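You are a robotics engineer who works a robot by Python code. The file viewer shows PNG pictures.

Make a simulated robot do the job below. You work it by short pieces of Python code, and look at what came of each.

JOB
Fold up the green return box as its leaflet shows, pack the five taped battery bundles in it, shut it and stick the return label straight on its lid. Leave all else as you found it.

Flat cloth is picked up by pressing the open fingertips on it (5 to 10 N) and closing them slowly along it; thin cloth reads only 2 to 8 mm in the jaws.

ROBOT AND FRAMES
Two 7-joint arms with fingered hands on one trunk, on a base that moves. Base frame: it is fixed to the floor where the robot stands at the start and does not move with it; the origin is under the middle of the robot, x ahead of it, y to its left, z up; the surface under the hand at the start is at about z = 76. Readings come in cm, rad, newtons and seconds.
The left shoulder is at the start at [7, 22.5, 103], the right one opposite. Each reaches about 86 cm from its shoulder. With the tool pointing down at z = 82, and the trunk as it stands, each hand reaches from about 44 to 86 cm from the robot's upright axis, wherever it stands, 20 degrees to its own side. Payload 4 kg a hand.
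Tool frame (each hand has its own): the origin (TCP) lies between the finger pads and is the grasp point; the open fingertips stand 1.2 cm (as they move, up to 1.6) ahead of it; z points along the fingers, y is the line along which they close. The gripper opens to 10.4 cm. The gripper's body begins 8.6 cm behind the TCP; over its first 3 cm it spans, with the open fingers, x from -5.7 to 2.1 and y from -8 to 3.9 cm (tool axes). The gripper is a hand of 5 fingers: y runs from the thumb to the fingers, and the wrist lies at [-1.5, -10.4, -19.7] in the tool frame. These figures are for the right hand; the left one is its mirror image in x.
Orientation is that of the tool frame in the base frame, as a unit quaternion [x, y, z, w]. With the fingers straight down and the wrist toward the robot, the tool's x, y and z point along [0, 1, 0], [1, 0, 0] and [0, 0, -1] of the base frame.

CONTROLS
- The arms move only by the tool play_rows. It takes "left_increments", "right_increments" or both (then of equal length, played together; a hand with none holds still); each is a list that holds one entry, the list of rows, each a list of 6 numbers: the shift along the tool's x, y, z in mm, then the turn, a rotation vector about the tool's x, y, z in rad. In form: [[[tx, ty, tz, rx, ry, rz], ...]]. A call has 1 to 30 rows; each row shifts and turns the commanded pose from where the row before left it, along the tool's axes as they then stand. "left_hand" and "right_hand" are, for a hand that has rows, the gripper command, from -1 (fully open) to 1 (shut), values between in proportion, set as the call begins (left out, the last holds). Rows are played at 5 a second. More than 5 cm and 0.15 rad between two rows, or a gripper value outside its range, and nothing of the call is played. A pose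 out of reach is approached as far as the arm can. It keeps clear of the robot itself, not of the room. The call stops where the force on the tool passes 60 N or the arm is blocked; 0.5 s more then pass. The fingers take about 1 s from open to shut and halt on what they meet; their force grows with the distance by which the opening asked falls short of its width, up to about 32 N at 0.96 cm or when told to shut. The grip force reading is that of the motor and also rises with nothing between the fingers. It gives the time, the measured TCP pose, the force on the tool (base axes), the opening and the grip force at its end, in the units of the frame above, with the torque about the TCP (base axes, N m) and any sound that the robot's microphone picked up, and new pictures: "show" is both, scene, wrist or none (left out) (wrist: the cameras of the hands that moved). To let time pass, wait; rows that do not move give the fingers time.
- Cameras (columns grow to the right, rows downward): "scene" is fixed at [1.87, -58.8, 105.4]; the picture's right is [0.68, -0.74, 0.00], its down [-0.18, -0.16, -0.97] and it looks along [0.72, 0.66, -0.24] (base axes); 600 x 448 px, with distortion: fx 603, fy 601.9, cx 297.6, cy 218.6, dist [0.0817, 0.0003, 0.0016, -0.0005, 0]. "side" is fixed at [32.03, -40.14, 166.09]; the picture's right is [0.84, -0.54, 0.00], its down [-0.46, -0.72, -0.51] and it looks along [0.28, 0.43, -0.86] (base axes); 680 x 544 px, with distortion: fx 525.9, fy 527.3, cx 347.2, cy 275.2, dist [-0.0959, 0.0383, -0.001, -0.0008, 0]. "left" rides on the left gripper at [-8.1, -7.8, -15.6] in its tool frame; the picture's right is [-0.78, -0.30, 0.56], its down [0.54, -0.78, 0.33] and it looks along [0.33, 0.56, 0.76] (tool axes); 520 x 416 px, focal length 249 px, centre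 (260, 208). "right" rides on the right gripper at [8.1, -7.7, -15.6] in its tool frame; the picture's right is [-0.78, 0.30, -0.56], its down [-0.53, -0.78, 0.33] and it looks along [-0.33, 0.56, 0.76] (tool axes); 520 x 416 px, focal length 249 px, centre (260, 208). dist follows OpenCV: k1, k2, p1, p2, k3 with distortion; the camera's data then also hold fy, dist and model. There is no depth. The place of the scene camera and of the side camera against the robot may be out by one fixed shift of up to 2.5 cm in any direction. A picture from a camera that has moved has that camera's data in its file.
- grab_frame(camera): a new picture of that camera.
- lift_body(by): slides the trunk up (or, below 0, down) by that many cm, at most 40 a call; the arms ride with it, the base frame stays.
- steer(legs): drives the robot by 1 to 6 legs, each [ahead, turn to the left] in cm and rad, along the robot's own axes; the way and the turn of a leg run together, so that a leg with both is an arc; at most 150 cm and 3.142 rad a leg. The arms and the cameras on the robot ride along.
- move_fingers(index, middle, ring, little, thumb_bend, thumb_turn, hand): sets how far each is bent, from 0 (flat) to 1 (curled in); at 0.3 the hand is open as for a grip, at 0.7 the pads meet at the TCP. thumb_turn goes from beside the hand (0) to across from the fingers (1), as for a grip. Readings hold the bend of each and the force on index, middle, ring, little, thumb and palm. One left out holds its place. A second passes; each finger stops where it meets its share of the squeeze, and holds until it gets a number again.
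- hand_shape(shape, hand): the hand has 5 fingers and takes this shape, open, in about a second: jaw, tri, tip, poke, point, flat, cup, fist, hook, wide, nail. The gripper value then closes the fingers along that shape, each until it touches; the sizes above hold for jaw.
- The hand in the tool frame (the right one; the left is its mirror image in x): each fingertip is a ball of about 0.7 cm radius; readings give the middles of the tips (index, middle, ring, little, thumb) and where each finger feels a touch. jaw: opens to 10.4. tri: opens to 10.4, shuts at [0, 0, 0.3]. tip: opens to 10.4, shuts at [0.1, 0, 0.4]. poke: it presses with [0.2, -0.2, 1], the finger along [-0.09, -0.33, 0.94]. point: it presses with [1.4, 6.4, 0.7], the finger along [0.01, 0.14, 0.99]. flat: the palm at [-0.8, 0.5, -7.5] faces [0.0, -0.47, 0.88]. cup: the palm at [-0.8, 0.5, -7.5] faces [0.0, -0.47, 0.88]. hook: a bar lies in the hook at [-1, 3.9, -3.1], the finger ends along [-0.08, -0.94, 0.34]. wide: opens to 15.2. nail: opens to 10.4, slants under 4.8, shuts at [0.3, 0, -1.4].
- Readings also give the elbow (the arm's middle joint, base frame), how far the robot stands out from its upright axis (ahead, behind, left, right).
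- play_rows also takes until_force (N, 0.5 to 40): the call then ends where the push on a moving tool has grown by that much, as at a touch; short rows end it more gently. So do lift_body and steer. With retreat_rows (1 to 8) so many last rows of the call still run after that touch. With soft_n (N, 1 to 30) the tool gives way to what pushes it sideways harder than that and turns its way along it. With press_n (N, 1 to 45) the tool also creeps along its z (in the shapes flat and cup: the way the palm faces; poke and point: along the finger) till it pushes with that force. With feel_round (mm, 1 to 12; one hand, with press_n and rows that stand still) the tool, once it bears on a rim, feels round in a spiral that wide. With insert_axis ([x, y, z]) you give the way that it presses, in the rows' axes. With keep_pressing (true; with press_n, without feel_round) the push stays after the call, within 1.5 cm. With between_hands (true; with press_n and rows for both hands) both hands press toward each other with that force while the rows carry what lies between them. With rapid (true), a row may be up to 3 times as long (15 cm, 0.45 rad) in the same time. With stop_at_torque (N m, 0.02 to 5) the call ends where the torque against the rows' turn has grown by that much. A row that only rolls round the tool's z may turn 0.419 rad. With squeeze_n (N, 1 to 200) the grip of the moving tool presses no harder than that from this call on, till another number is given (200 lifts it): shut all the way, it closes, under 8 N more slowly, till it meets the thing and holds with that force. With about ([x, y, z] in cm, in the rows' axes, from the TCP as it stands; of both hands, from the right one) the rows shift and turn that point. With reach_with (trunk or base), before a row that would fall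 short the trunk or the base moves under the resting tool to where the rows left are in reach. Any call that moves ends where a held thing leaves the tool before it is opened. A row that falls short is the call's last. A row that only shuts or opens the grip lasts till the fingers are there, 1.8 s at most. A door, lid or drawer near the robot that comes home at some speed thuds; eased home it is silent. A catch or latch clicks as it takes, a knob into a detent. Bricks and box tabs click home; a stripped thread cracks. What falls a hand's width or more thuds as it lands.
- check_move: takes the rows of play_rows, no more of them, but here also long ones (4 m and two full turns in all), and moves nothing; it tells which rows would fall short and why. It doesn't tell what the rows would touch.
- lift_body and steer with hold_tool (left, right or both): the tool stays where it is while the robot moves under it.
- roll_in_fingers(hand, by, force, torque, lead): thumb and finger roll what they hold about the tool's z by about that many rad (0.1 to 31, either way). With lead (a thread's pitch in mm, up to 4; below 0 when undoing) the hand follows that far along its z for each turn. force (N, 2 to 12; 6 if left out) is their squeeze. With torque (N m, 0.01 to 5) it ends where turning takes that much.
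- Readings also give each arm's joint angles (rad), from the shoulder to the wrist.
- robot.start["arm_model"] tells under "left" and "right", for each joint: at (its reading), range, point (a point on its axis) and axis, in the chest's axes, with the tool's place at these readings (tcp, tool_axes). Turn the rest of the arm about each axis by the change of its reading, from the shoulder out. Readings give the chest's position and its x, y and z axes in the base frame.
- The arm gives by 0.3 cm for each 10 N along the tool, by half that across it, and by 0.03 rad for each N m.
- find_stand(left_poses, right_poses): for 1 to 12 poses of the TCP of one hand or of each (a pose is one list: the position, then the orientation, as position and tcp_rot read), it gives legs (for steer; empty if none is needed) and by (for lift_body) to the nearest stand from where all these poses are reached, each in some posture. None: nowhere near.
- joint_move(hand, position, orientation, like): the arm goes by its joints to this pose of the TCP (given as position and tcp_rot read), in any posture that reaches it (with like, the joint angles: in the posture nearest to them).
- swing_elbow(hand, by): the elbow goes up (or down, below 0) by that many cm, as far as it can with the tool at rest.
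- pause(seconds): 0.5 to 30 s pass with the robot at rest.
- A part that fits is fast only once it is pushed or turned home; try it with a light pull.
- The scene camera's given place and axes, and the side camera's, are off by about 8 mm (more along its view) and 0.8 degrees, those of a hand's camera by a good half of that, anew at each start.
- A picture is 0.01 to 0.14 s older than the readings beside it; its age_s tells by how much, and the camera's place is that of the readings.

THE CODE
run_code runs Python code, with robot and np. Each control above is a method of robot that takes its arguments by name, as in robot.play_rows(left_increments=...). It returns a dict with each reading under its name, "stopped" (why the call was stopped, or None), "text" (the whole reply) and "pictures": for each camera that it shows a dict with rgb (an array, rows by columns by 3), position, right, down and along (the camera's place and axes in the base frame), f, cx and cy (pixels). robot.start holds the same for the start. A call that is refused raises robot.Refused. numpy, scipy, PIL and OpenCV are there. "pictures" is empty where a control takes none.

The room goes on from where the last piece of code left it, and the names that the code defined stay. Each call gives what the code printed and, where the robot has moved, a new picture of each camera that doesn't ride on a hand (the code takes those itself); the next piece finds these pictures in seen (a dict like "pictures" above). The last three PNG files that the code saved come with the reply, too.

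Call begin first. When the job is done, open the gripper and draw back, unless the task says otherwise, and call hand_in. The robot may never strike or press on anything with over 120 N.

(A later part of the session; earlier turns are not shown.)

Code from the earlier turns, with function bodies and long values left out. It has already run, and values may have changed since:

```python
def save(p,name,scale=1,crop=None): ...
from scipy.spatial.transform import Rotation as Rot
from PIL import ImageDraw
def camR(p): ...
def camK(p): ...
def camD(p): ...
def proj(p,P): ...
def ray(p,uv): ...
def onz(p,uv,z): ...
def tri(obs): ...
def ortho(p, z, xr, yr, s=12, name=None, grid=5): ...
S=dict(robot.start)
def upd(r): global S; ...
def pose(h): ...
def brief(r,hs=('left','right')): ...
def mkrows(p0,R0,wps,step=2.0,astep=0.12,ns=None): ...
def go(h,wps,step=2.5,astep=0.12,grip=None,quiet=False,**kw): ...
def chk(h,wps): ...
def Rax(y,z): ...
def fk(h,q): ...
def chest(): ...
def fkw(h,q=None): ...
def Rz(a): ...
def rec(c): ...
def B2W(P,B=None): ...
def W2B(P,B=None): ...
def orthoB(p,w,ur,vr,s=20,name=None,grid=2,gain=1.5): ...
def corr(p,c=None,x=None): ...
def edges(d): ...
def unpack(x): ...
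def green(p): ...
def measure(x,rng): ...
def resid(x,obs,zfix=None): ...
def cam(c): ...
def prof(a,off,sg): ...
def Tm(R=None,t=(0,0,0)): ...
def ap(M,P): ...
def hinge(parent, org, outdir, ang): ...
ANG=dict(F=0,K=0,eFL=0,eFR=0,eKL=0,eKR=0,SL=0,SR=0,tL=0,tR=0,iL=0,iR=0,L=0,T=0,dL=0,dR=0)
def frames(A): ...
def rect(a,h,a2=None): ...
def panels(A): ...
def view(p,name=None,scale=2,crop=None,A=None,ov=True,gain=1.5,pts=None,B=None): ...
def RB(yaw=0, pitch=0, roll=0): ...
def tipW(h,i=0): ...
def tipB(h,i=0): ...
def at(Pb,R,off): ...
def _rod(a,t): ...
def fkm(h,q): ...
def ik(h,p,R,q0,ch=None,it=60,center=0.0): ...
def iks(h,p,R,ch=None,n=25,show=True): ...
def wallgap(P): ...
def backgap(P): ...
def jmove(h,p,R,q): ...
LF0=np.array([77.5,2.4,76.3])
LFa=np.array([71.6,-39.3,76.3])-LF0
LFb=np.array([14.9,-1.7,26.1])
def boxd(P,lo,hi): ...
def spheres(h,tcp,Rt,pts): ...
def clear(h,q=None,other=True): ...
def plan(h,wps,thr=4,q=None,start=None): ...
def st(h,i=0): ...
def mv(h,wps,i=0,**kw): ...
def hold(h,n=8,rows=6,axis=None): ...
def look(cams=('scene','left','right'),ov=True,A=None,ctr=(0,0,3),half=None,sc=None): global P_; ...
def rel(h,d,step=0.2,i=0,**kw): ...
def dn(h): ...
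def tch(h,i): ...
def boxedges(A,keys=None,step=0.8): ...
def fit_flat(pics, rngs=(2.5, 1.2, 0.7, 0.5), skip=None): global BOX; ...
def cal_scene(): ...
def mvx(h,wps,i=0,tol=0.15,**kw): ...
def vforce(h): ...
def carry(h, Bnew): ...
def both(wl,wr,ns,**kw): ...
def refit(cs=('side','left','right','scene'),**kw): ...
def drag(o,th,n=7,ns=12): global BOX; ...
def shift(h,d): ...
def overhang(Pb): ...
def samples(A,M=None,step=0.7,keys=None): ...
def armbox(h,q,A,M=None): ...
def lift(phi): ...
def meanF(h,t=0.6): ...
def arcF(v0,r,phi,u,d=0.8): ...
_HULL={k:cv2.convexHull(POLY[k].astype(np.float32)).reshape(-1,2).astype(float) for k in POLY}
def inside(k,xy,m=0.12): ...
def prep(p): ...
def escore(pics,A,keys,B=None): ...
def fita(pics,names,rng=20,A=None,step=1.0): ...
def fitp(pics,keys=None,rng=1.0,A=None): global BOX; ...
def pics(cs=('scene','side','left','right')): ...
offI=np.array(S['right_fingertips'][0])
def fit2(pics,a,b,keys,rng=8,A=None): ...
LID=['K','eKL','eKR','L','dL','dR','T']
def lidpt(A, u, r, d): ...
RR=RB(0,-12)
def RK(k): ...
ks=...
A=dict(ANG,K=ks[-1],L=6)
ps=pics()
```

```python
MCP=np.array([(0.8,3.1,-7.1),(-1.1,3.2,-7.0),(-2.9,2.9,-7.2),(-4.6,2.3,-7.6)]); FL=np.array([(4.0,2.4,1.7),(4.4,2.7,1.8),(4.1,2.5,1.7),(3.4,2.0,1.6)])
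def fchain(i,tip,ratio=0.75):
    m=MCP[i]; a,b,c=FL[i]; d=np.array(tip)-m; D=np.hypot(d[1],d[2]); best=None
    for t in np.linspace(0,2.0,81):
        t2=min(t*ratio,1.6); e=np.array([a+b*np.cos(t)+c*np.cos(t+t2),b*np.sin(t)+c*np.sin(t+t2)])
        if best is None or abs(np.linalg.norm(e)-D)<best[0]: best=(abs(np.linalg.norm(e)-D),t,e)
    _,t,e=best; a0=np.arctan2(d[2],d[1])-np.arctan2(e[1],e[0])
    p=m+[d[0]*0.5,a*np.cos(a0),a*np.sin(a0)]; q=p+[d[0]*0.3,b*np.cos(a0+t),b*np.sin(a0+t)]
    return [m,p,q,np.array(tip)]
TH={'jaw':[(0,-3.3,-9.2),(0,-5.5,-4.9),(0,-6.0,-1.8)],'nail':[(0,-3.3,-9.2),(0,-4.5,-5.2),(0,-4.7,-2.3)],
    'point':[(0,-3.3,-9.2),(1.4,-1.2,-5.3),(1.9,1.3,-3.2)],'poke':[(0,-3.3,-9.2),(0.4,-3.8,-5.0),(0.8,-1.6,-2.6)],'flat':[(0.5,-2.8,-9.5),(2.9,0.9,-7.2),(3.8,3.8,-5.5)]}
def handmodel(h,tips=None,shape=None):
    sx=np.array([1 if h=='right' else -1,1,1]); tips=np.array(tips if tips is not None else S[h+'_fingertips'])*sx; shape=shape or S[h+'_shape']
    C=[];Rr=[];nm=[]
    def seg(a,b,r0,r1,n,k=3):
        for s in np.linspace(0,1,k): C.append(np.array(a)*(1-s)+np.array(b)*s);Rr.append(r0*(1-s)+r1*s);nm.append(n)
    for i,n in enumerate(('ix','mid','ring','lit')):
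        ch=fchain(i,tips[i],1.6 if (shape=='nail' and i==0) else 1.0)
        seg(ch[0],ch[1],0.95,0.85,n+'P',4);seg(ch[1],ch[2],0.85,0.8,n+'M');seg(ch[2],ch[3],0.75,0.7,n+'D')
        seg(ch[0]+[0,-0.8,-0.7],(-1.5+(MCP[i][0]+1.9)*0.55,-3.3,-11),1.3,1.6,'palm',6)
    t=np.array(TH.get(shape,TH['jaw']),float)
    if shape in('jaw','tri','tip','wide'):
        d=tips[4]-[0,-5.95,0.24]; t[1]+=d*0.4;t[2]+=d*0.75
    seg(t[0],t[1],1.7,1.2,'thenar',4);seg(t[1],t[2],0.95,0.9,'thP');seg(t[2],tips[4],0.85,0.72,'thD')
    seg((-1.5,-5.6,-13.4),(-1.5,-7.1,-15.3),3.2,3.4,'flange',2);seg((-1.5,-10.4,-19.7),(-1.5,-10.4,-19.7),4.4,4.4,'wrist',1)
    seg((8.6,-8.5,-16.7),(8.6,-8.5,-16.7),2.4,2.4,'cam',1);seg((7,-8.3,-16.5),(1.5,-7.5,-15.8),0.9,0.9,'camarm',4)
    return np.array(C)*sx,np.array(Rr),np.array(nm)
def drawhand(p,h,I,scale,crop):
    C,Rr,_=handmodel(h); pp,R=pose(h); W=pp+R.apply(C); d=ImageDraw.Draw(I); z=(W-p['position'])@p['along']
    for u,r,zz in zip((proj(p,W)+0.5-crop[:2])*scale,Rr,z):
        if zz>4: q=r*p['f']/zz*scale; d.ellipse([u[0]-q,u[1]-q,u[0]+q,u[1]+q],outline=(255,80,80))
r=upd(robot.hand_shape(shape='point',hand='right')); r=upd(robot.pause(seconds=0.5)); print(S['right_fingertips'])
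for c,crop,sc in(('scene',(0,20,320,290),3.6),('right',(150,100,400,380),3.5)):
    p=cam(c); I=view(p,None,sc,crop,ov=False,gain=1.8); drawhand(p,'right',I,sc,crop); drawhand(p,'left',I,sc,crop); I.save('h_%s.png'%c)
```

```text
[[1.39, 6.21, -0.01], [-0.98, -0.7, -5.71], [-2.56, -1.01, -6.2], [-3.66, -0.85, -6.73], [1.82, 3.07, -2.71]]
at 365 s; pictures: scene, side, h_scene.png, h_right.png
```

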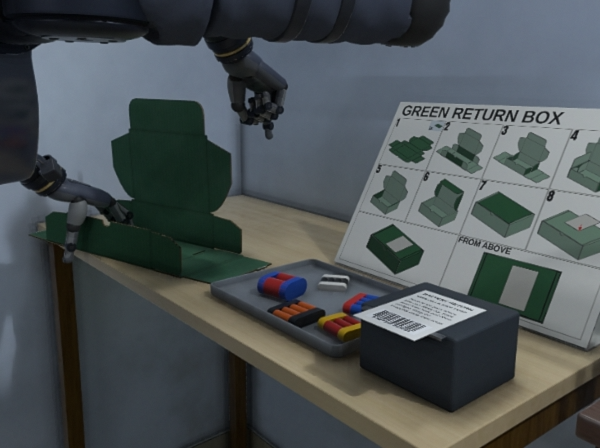

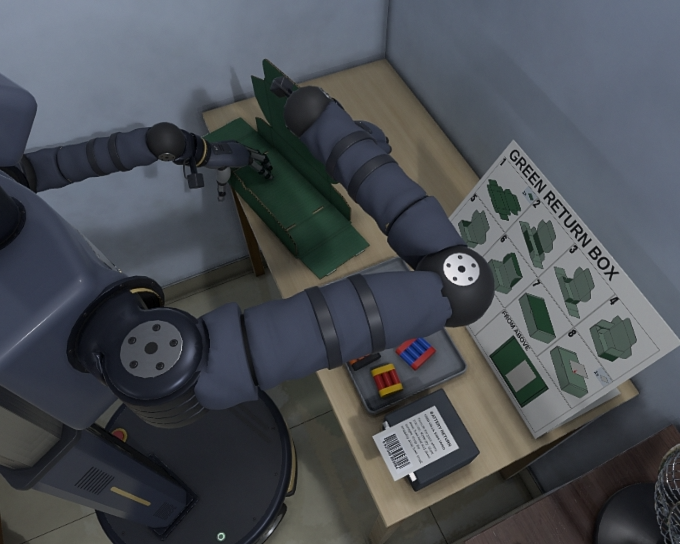

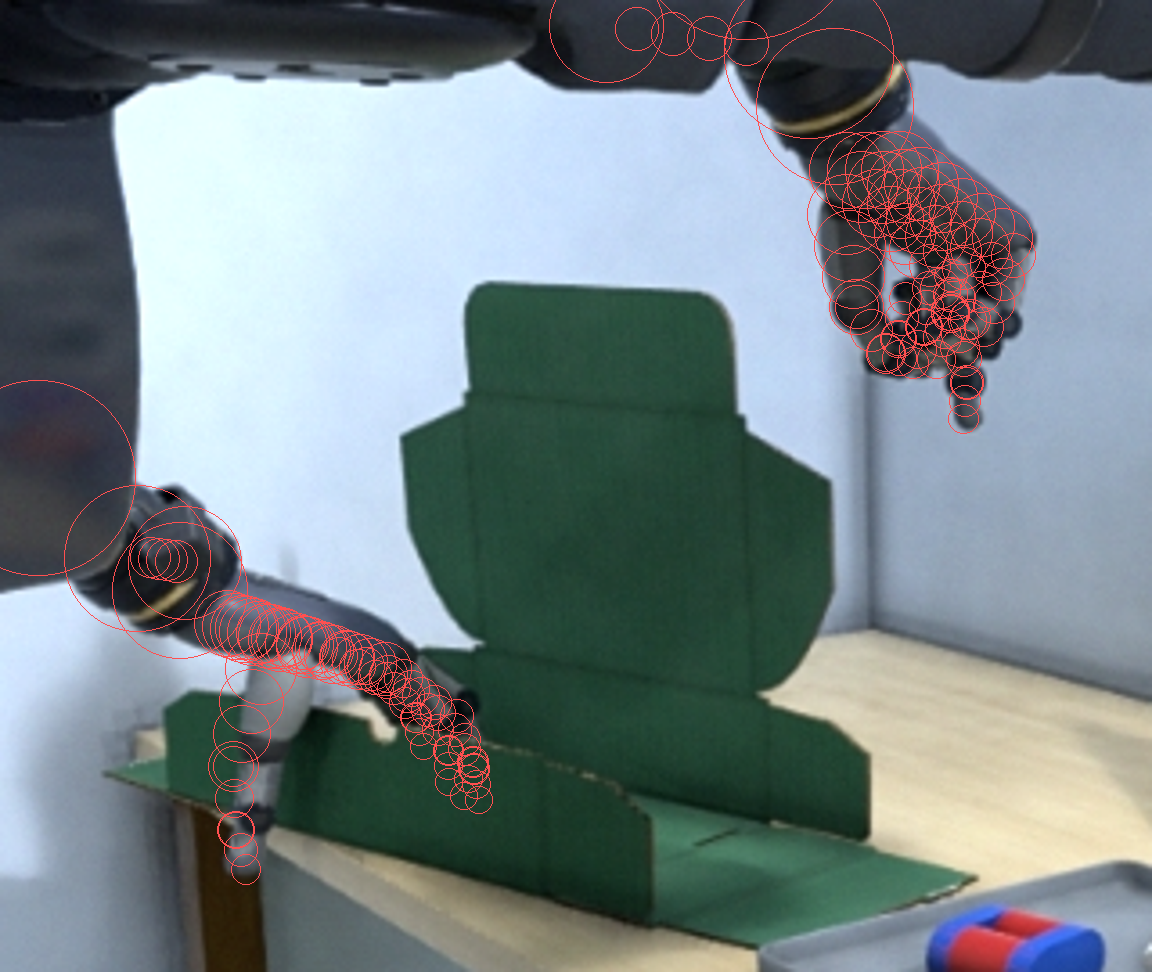

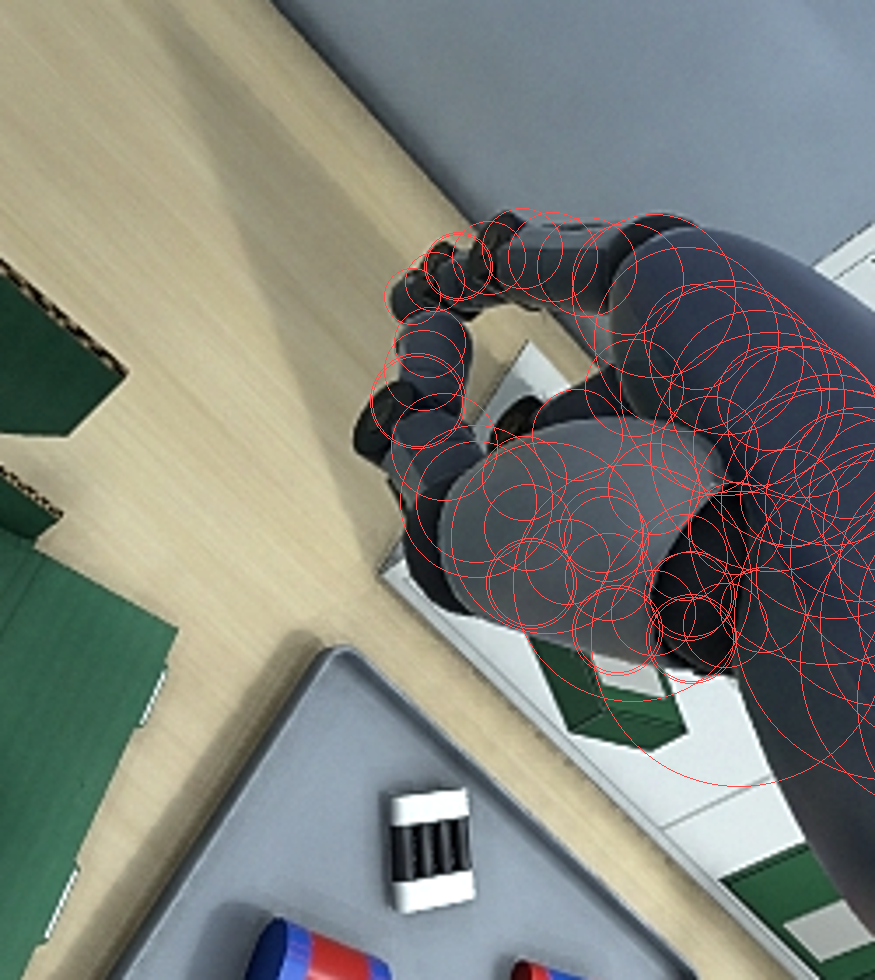

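```python
MCP=np.array([(0.8,3.2,-7.3),(-1.1,3.3,-7.3),(-2.9,3.1,-7.5),(-4.6,2.8,-7.9)]); FL=np.array([(4.1,2.4,1.7),(4.6,2.7,1.8),(4.3,2.5,1.7),(3.6,2.1,1.6)])
for k in TH: TH[k][0]=(TH[k][0][0],TH[k][0][1]+0.7,TH[k][0][2]+0.2)
_hm0=handmodel
def handmodel(h,tips=None,shape=None):
    C,Rr,nm=_hm0(h,tips,shape); m=nm=='palm'; C[m]+=[0,0.25,-0.25]; Rr[m]+=0.25; return C,Rr,nm
def stick(h,ix=0.08):
    upd(robot.hand_shape(shape='poke',hand=h)); upd(robot.move_fingers(index=ix,hand=h)); upd(robot.pause(seconds=0.6))
    print(h,S[h+'_fingertips']); return np.array(S[h+'_fingertips'][0]),handmodel(h,shape='poke')
def pdist(C,A,keys=None):
    # distance of points (box frame) to each panel
    Fr=frames(A); out={}
    for k,M in Fr.items():
        if keys and k not in keys: continue
        L=(C-M[:3,3])@M[:3,:3]; Hh=_HULL[k]; e=np.roll(Hh,-1,0)-Hh
        rel_=L[:,None,:2]-Hh[None]; t=np.clip((rel_*e).sum(2)/(e*e).sum(1),0,1); d=np.linalg.norm(rel_-t[...,None]*e,axis=2).min(1)
        d[inside(k,L[:,:2],0)]=0; out[k]=np.hypot(d,L[:,2])-0.09
    return out
def envdist(W):
    D={}; D['wall']=wallgap(W); D['back']=backgap(W)
    dx=np.maximum(0,(56.8+0.141*(W[:,1]-66.3))-W[:,0]); D['table']=np.hypot(dx,np.maximum(0,W[:,2]-76.3))
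    D['tray']=np.minimum(boxd(W,(52,-23,76),(74,6.3,78.4)),boxd(W,(52,-20,76),(72,1.5,80.2)))
    D['disp']=boxd(W,(44,-36,76),(62,-22.5,85))
    a=np.clip((W-LF0)@LFa/(LFa@LFa),0,1);b=np.clip((W-LF0)@LFb/(LFb@LFb),0,1)
    D['leaf']=np.linalg.norm(W-(LF0+a[:,None]*LFa+b[:,None]*LFb),axis=1); return D
def otherW(h):
    o='left' if h=='right' else 'right'; C,Rr,_=HM.get(o) or handmodel(o); p,R=pose(o); C2,R2,_=spheres(o,*fkw(o))
    return np.vstack([p+R.apply(C),C2[:6]]),np.r_[Rr,R2[:6]]
HM={}
def hclear(hm,p,R,A,ign=(),oth=None):
    C,Rr,nm=hm; W=p+R.apply(C); D=pdist(W2B(W),A); D.update(envdist(W))
    if oth is not None: D['other']=(np.linalg.norm(W[:,None]-oth[0][None],axis=2)-oth[1][None]).min(1)
    out=[]
    for k,d in D.items():
        d=d-Rr
        for (kk,n) in ign:
            if kk==k or kk=='*': d=np.where(nm==n,9,d)
        out.append((round(float(d.min()),2),k,str(nm[d.argmin()])))
    return sorted(out)
def search(h,hm,off,path,cands,ign=(),top=6,oth=True,cap=2.0):
    # path: list of (tip point in box frame, angles); cands: list of (yaw,pitch,roll)
    o=otherW(h) if oth else None; res=[]
    for c in cands:
        R=RB(*c); w=None
        for Pb,A in path:
            x=hclear(hm,at(Pb,R,off)[0],R,A,ign,o)[0]
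            if w is None or x<w: w=x
            if w[0]<-0.5: break
        res.append((w,c))
    res.sort(key=lambda t:-t[0][0]); out=[]
    for w,c in res[:40]:
        R=RB(*c); q=np.array(S[h+'_joint angles']); mm=9;ee=0;cl=99;ab=99
        for Pb,A in [path[0],path[len(path)//2],path[-1]]:
            q,e,m,pts=ik(h,*at(Pb,R,off),q,center=0.3,it=30); mm=min(mm,m);ee=max(ee,e)
            Cs,Rs,_=spheres(h,*fkw(h,q)); Cs,Rs=Cs[:6],Rs[:6]
            cl=min(cl,min((d-Rs).min() for d in envdist(Cs).values()),min((d-Rs).min() for d in pdist(W2B(Cs),A).values()))
        out.append((min(w[0],cap)+min(mm,0.4)*2+min(cl,3)*0.3-ee*5,c,w,round(float(mm),2),round(float(ee),2),round(float(cl),1)))
    out.sort(key=lambda t:-t[0])
    for o_ in out[:top]: print('  ',o_[1:])
    return out
def ppt(A,k,x,y,d): return ap(frames(A)[k],[x,y,-d])
EX={'eFR':1,'eFL':-1,'eKR':-1,'eKL':1}
def earpath(k,angs,hgt=3.6,r=5.2,d=0.85):
    return [(ppt(dict(ANG,**{k:a}),k,EX[k]*hgt,r,d),dict(ANG,**{k:a})) for a in angs]
sR,HM['right']=stick('right')
import itertools
cands=list(itertools.product(range(-20,101,20),(-45,-30,-15,0),(-20,0,20)))
for k in('eFR','eKR'):
    print(k); search('right',HM['right'],sR,earpath(k,range(0,125,15)),cands,ign=[(k,'ixD')])
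```

```text
right [[0.79, 6.73, -0.08], [-0.86, -0.37, -4.71], [-2.46, -0.81, -5.5], [-3.66, -0.84, -6.27], [0.83, -0.26, -4.0]]
eFR
   ((80, 0, 0), (0.03, 'eFR', 'ixM'), 0.39, 0.0, 10.5)
   ((100, 0, 0), (-0.05, 'eFR', 'ixM'), 0.6, 0.0, 10.3)
   ((100, 0, -20), (-0.04, 'eFR', 'ixM'), 0.36, 0.0, 11.6)
   ((80, -15, 0), (-0.26, 'eFR', 'ixM'), 0.44, 0.0, 13.3)
   ((100, -15, 0), (-0.27, 'eFR', 'ixM'), 0.58, 0.0, 11.8)
   ((60, 0, 0), (0.05, 'eFR', 'ixM'), 0.22, 0.0, 9.1)
eKR
   ((-20, -30, 20), (0.37, 'eKR', 'ixM'), 0.6, 0.0, 10.9)
   ((-20, -45, 20), (0.23, 'eKR', 'ixM'), 0.78, 0.0, 11.8)
   ((0, -15, 20), (0.18, 'eKR', 'ixM'), 0.5, 0.0, 9.0)
   ((60, 0, 20), (0.18, 'eKR', 'ixM'), 0.8, 0.0, 8.9)
   ((20, -15, 20), (0.16, 'eKR', 'ixM'), 0.58, 0.0, 9.5)
   ((40, 0, 20), (0.16, 'eKR', 'ixM'), 0.57, 0.0, 7.9)
at 369 s; pictures: scene, side
```

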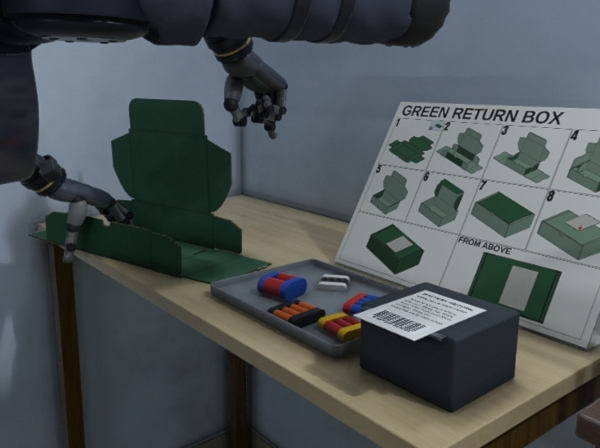

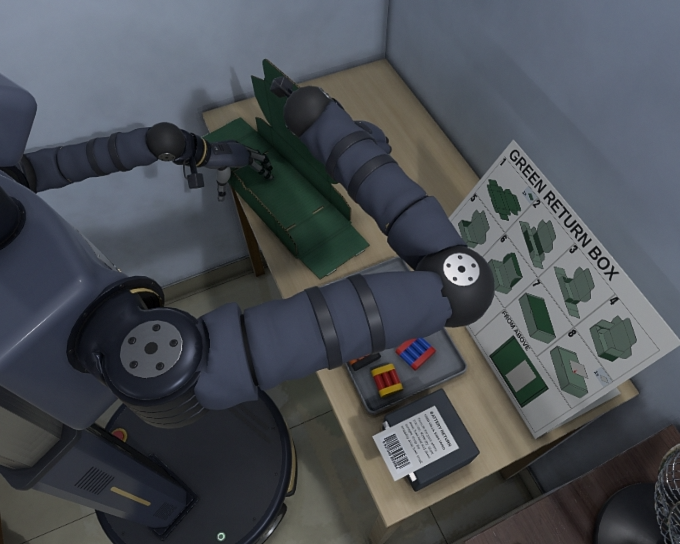

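```python
print(S['right_bend'])
r=upd(robot.move_fingers(index=0.0,hand='right')); print(S['right_bend'],S['right_fingertips'])
r=upd(robot.pause(seconds=1)); print(S['right_bend'],S['right_fingertips'])
```

```text
[0.23, 0.93, 0.95, 0.96, 1.0, 0.97]
[0.08, 0.93, 0.95, 0.96, 1.0, 0.97] [[1.13, 8.69, -1.41], [-0.86, -0.37, -4.71], [-2.46, -0.81, -5.5], [-3.66, -0.84, -6.27], [0.83, -0.26, -4.0]]
[0.0, 0.93, 0.95, 0.96, 1.0, 0.97] [[1.18, 9.7, -2.52], [-0.86, -0.37, -4.71], [-2.46, -0.81, -5.5], [-3.66, -0.84, -6.27], [0.83, -0.26, -4.0]]
at 371 s; pictures: scene, side
```

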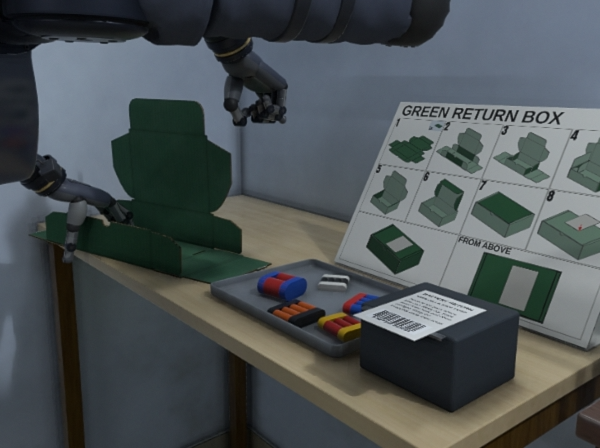

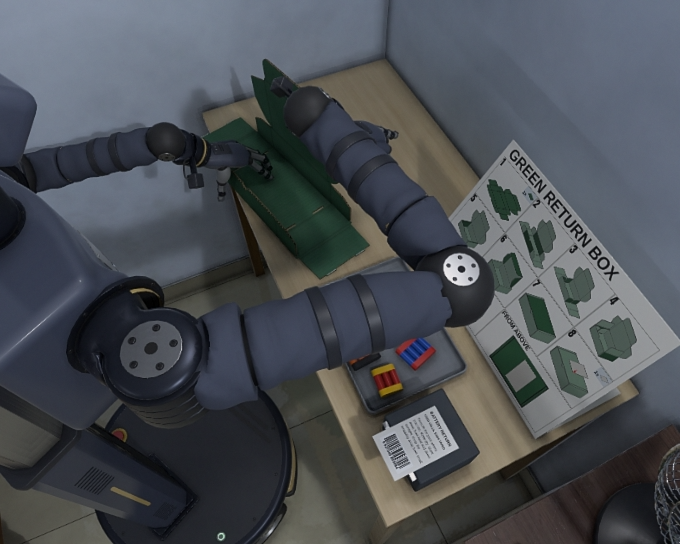

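```python
def stick(h,ix=0.0):
    upd(robot.hand_shape(shape='poke',hand=h)); upd(robot.move_fingers(index=ix,hand=h)); upd(robot.pause(seconds=3))
    print(h,S[h+'_fingertips']); return np.array(S[h+'_fingertips'][0]),handmodel(h,shape='poke')
sR=np.array(S['right_fingertips'][0]); HM['right']=handmodel('right',shape='poke')
cands=list(itertools.product(range(-20,101,20),(-50,-35,-20,-5),(-20,0,20)))
for k in('eFR','eKR'):
    print(k); search('right',HM['right'],sR,earpath(k,range(0,125,15),hgt=3.8),cands,ign=[(k,'ixD')],top=8)
```

```text
eFR
   ((100, -5, -20), (0.26, 'eFR', 'ixM'), 0.39, 0.0, 11.4)
   ((100, -20, -20), (0.25, 'eFR', 'ixM'), 0.31, 0.0, 13.1)
   ((80, -5, 0), (0.09, 'eFR', 'ixM'), 0.39, 0.0, 10.5)
   ((80, -20, 0), (0.02, 'eFR', 'ixM'), 0.42, 0.0, 13.6)
   ((60, -5, 0), (0.38, 'eFR', 'ixM'), 0.21, 0.0, 9.1)
   ((40, -35, 0), (-0.01, 'eFR', 'ixM'), 0.4, 0.0, 14.2)
   ((80, -5, -20), (0.37, 'eFR', 'ixM'), 0.21, 0.0, 9.6)
   ((20, -35, 0), (0.01, 'eFR', 'ixM'), 0.38, 0.0, 14.1)
eKR
   ((80, -5, 20), (0.37, 'eKR', 'ixM'), 0.83, 0.0, 8.2)
   ((0, -50, 20), (0.32, 'eKR', 'ixM'), 0.66, 0.0, 12.4)
   ((60, -20, 20), (0.27, 'eKR', 'ixM'), 0.81, 0.0, 11.3)
   ((40, -35, 20), (0.24, 'eKR', 'ixM'), 0.66, 0.0, 12.5)
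   ((20, -35, 20), (0.15, 'eKR', 'ixM'), 0.74, 0.0, 12.8)
   ((-20, -50, 20), (0.13, 'eKR', 'ixM'), 0.71, 0.0, 11.8)
   ((20, -50, 20), (0.08, 'eKR', 'ixM'), 0.52, 0.0, 10.9)
   ((60, -5, 20), (0.02, 'eKR', 'ixM'), 0.78, 0.0, 8.9)
at 371 s; pictures: none, as the robot has not moved
```

```python
def pathchk(h,wps,A=None,ign=(),hm=None,oth=True):
    A=A or ANG; hm=hm or HM[h]; p,R=pose(h); o=otherW(h) if oth else None; worst={}
    for p1,R1 in wps:
        rv=(R.inv()*R1).as_rotvec(); n=max(1,int(np.linalg.norm(p1-p)/1.0),int(np.linalg.norm(rv)/0.06))
        for k in range(1,n+1):
            for d,kk,nm in hclear(hm,p+(p1-p)*k/n,R*Rot.from_rotvec(rv*k/n),A,ign,o)[:4]:
                if kk not in worst or d<worst[kk][0]: worst[kk]=(d,kk,nm)
        p,R=p1,R1
    w=sorted(worst.values())[:4]; print(' path',w); return w[0][0]
def safe(h,wps,thr=0.3,A=None,ign=(),i=0,**kw):
    m=pathchk(h,wps,A,ign); plan(h,wps,thr=1)
    if m<thr: raise RuntimeError('path too close')
    kw.setdefault('step',2.0)
    r=mvx(h,wps,i=i,**kw)
    if r['stopped']: raise RuntimeError('stopped')
    return r
def run(h,path,R,off,i=0,step=0.6,**kw):
    wps=[at(Pb,R(j) if callable(R) else R,off) for j,(Pb,A) in enumerate(path)]
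    return mv(h,wps,i=i,step=step,**kw)
RR=RB(60,-20,20); pth=earpath('eKR',range(0,121,12),hgt=3.8)
print(min(hclear(HM['right'],at(P,RR,sR)[0],RR,A,[('eKR','ixD'),('eKR','ixM')],otherW('right'))[0] for P,A in pth))
safe('right',[at((23,10,12),RR,sR),at((19,10,5),RR,sR),at((16.2,9.2,3.8),RR,sR)])
r=run('right',pth[:6],RR,sR); print(meanF('right'),tch('right',0))
r=run('right',pth[6:]+earpath('eKR',[123],hgt=3.8),RR,sR); print(meanF('right'),tch('right',0))
ps=pics(); fita(ps,['eKR'],12,dict(ANG,eKR=120)); view(ps[0],'a.png',3.5,(0,90,340,320),dict(ANG,eKR=120))
r=run('right',earpath('eKR',[105,90,75,60],hgt=3.8),RR,sR)
ANG['eKR']=90; ps=pics(); fita(ps,['eKR'],15)
look(('scene','right'))
```

```text
(0.85, 'dR', 'palm')
 path [(1.27, 'eKR', 'ixD'), (3.27, 'table', 'ixD'), (3.6, 'SR', 'ixD'), (4.06, 'tR', 'ixD')]
 plan right margin 0.53 err 0.00 {} q [ 1.24  0.67 -1.45  1.32  1.75 -1.2  -0.22] elbow [ 57.76 -21.93 106.  ]
  right tipB [15.95  9.43  3.69] F [0.3, -0.1, 0.0] ff [0.1, 0.1, 0.1, 0.0, 0.0, 0.0] elbow [58.04, -21.83, 106.01] {'tray': (2.5, 'hand')}
  right tipB [15.23  2.12  3.55] F [1.1, -1.6, -0.1] ff [0.9, 0.1, 0.0, 0.0, 0.0, 0.0] elbow [57.14, -24.65, 105.81] {'tray': (2.9, 'hand')}
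[ 0.42  0.84 -0.07] (array([0.45, 0.76, 0.27]), array([14.63,  2.45,  3.12]))
  right tipB [9.36 2.75 3.16] F [-0.5, -0.8, 0.4] ff [1.1, 0.0, 0.1, 0.0, 0.0, 0.0] elbow [58.47, -19.66, 105.13] {}
[ 0.3  -0.56  0.18] (array([-1.54,  1.7 , -0.82]), array([8.89, 3.5 , 2.76]))
  eKR 128.0 score 29/26;
  right tipB [14.34  2.91  3.47] F [0.0, -0.7, 0.0] ff [0.0, 0.1, 0.0, 0.0, 0.0, 0.0] elbow [57.12, -23.82, 105.65] {'tray': (3.1, 'hand')}
  eKR 85.0 score 36/29;
at 387 s; pictures: scene, side, a.png, v_scene.png, v_right.png
```

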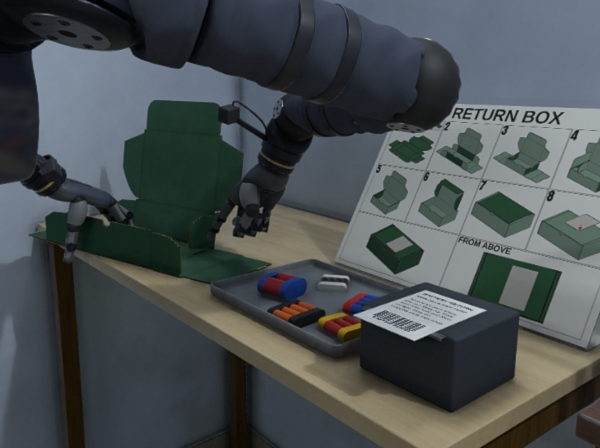

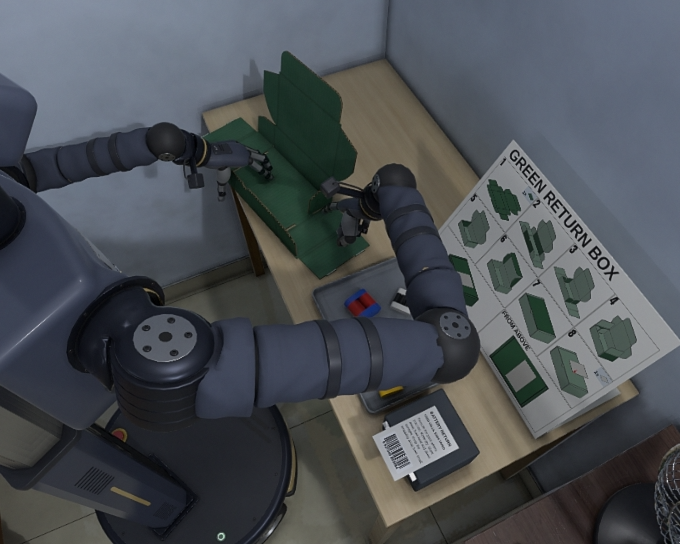

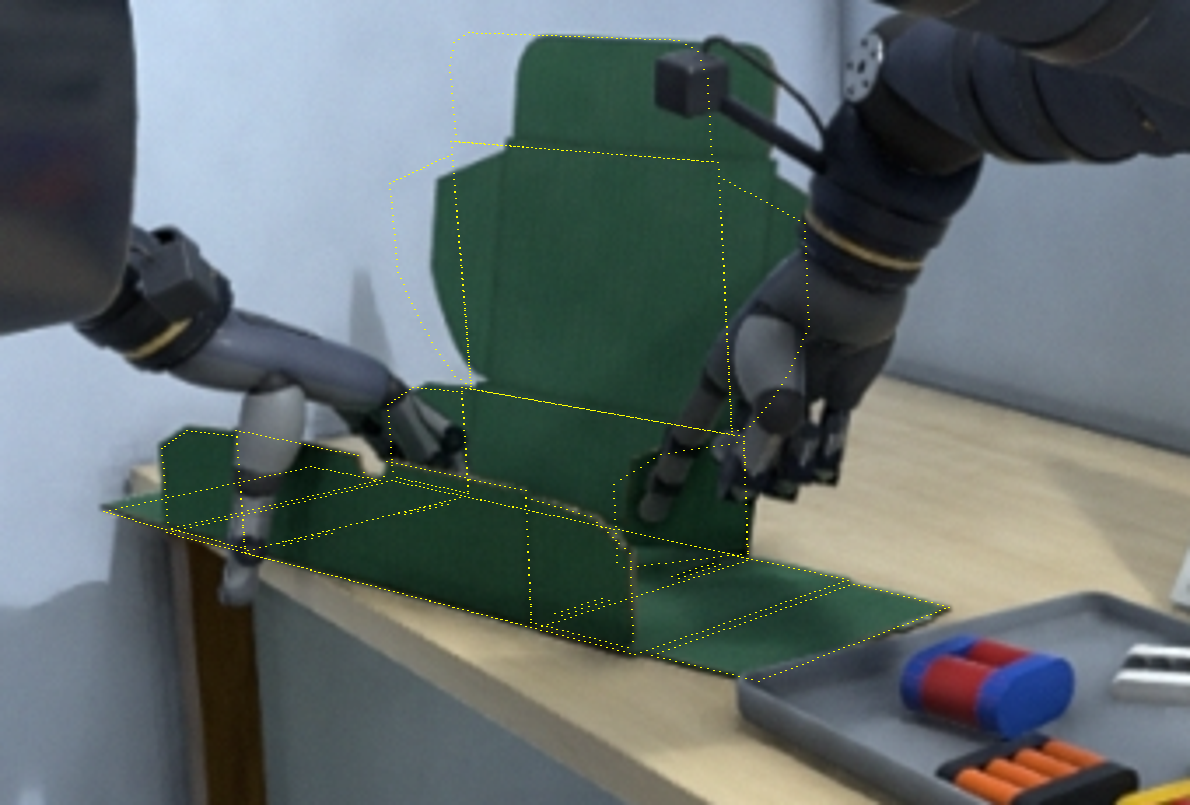

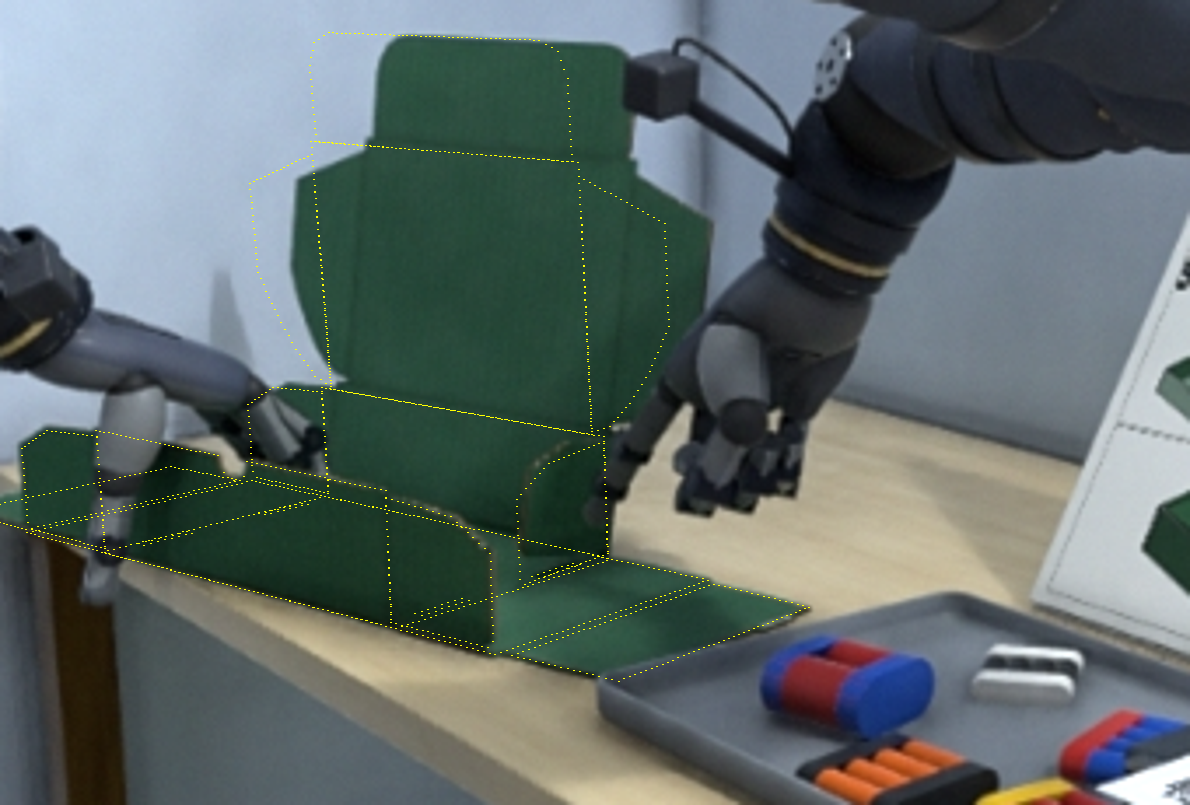

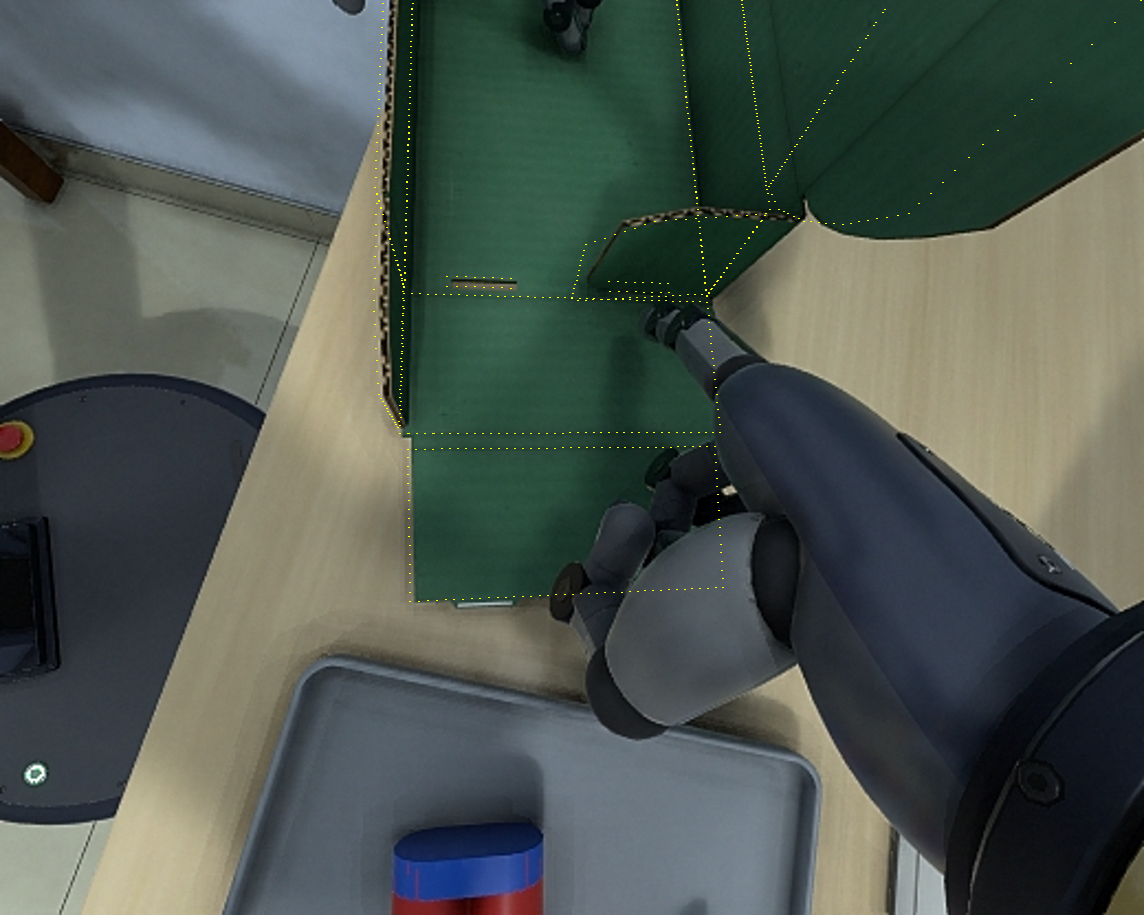

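```python
ANG.update(K=81,eKR=90); ps=pics(); fit2(ps,'K','L',LID,6); fita(ps,['eKR'],15); fita(ps,['F'],8)
r=upd(robot.pause(seconds=30)); ps=pics(); fit2(ps,'K','L',LID,4); fita(ps,['eKR'],15); fita(ps,['F'],8)
look(('scene','right'))
```

```text
K 81.0 L -1.0 score 451
  eKR 84.0 score 43/30;
  F 91.0 score 162/145;
  K 81.0 L -1.0 score 466
  eKR 83.0 score 44/31;
  F 91.0 score 161/144;
at 417 s; pictures: scene, side, v_scene.png, v_right.png
```

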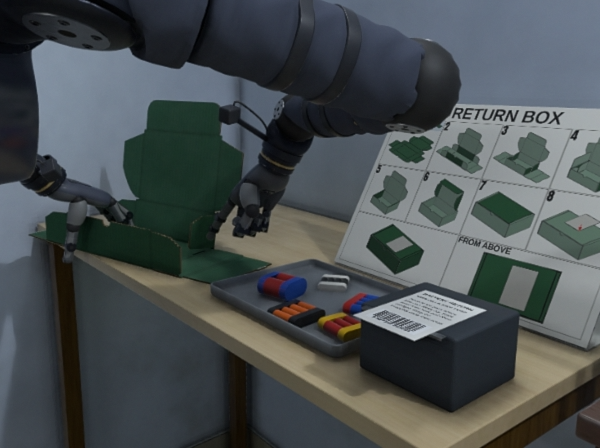

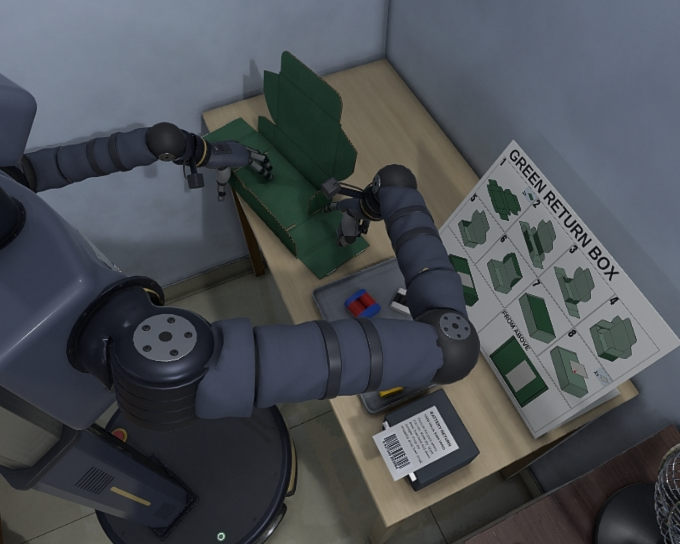

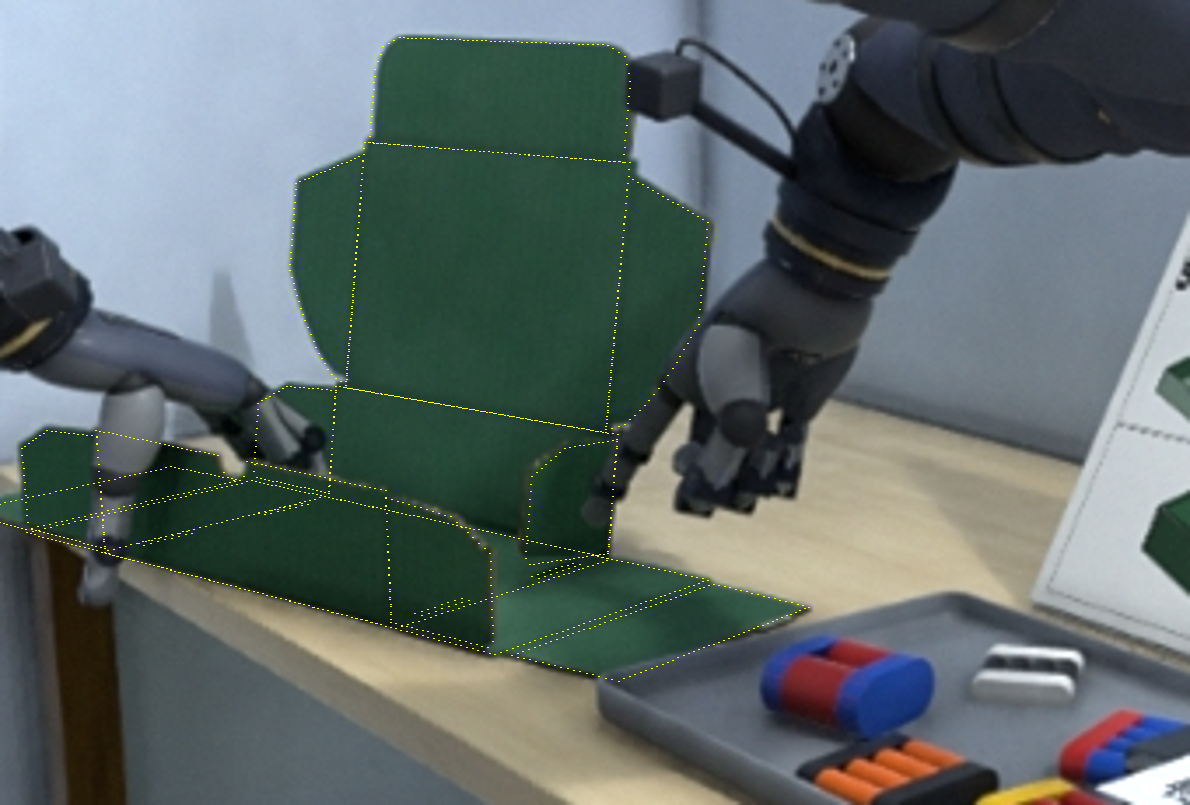

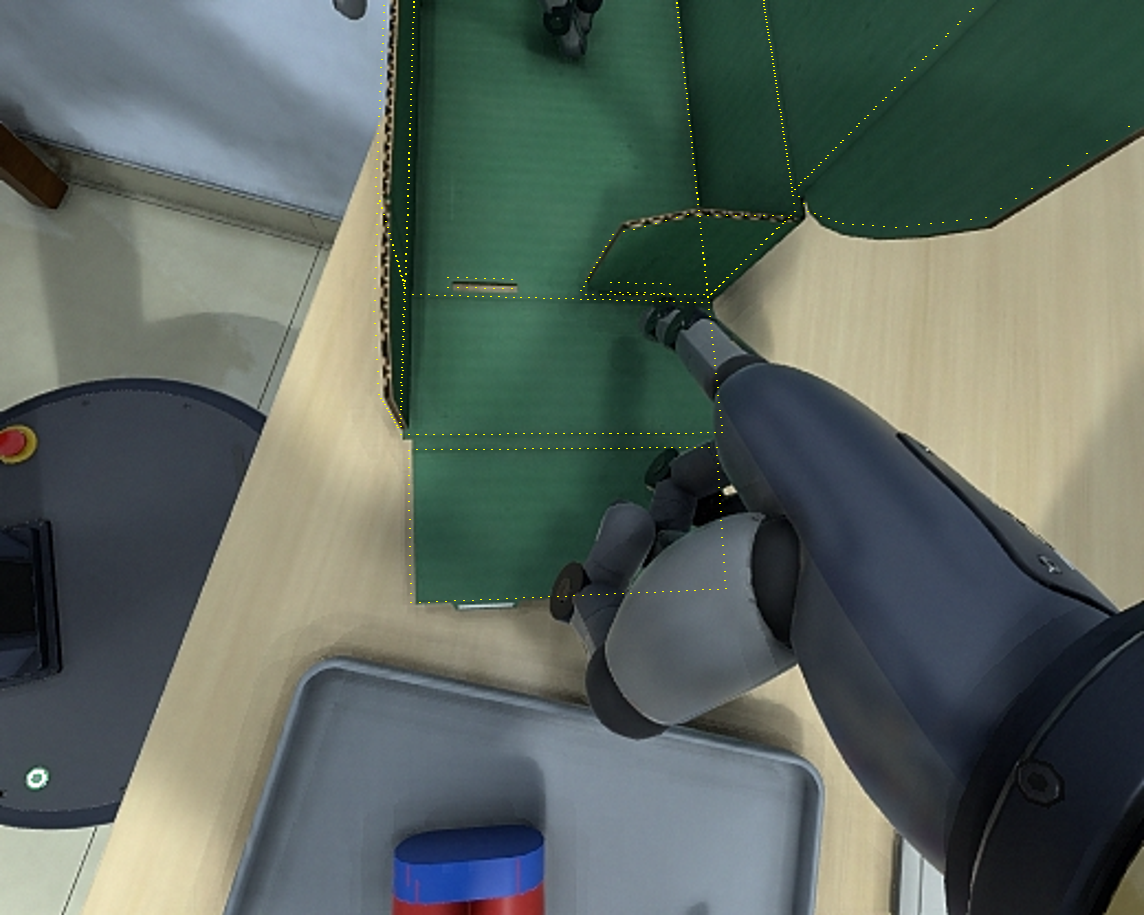

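```python
ANG['eKR']=86
RR2=RB(70,-14,-5); pth=earpath('eFR',list(range(0,121,12))+[124],hgt=3.6)
print(min(hclear(HM['right'],at(P,RR2,sR)[0],RR2,A,[('eFR','ixD'),('eFR','ixM')],otherW('right'))[0] for P,A in pth))
safe('right',[at((16,1.5,5),RR,sR),at((20,-2,11),RR,sR),at((20,-9.5,11),RR2,sR),at((16.4,-9.2,3.8),RR2,sR)])
r=run('right',pth[:6],RR2,sR); print(meanF('right'),tch('right',0))
r=run('right',pth[6:],RR2,sR); print(meanF('right'),tch('right',0))
r=run('right',earpath('eFR',[105,90,75,60],hgt=3.6),RR2,sR)
ANG['eFR']=88; ps=pics(); fita(ps,['F'],12); fita(ps,['eFR'],15)
look(('scene','right'))
```

```text
(1.28, 'eFR', 'ixP')
 path [(1.34, 'eFR', 'ixD'), (2.97, 'eKR', 'ixD'), (3.27, 'table', 'ixD'), (3.56, 'SR', 'ixD')]
 plan right margin 0.09 err 0.00 {} q [ 1.17  0.91 -1.62  2.29  0.89 -1.14  0.47] elbow [ 54.58 -29.31 106.04]
  right tipB [16.43 -9.26  3.76] F [0.0, 0.4, 0.3] ff [0.0, 0.0, 0.0, 0.0, 0.0, 0.0] elbow [54.69, -29.26, 105.8] {'tray': (2.8, 'hand')}
  right tipB [13.58 -1.98  4.15] F [-0.1, -0.2, -0.3] ff [0.5, 0.1, 0.1, 0.1, 0.0, 0.0] elbow [56.15, -26.71, 105.9] {'tray': (3.3, 'hand')}
[ 0.89 -0.21  0.07] (array([-0.56,  0.81, -0.27]), array([13.14, -1.42,  4.05]))
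  right tipB [ 8.3  -2.16  3.91] F [0.1, -0.2, 0.2] ff [0.7, 0.1, 0.1, 0.1, 0.0, 0.1] elbow [57.83, -21.2, 105.26] {}
[0.65 0.51 0.13] (array([0.23, 0.72, 0.26]), array([ 8.4 , -1.79,  3.07]))
  right tipB [14.5  -2.96  3.46] F [-1.4, 0.3, 0.0] ff [0.1, 0.0, 0.0, 0.0, 0.0, 0.0] elbow [55.99, -26.79, 105.67] {'tray': (3.2, 'hand')}
  F 82.0 score 147/109;
  eFR 84.0 score 42/27;
at 431 s; pictures: scene, side, v_scene.png, v_right.png
```

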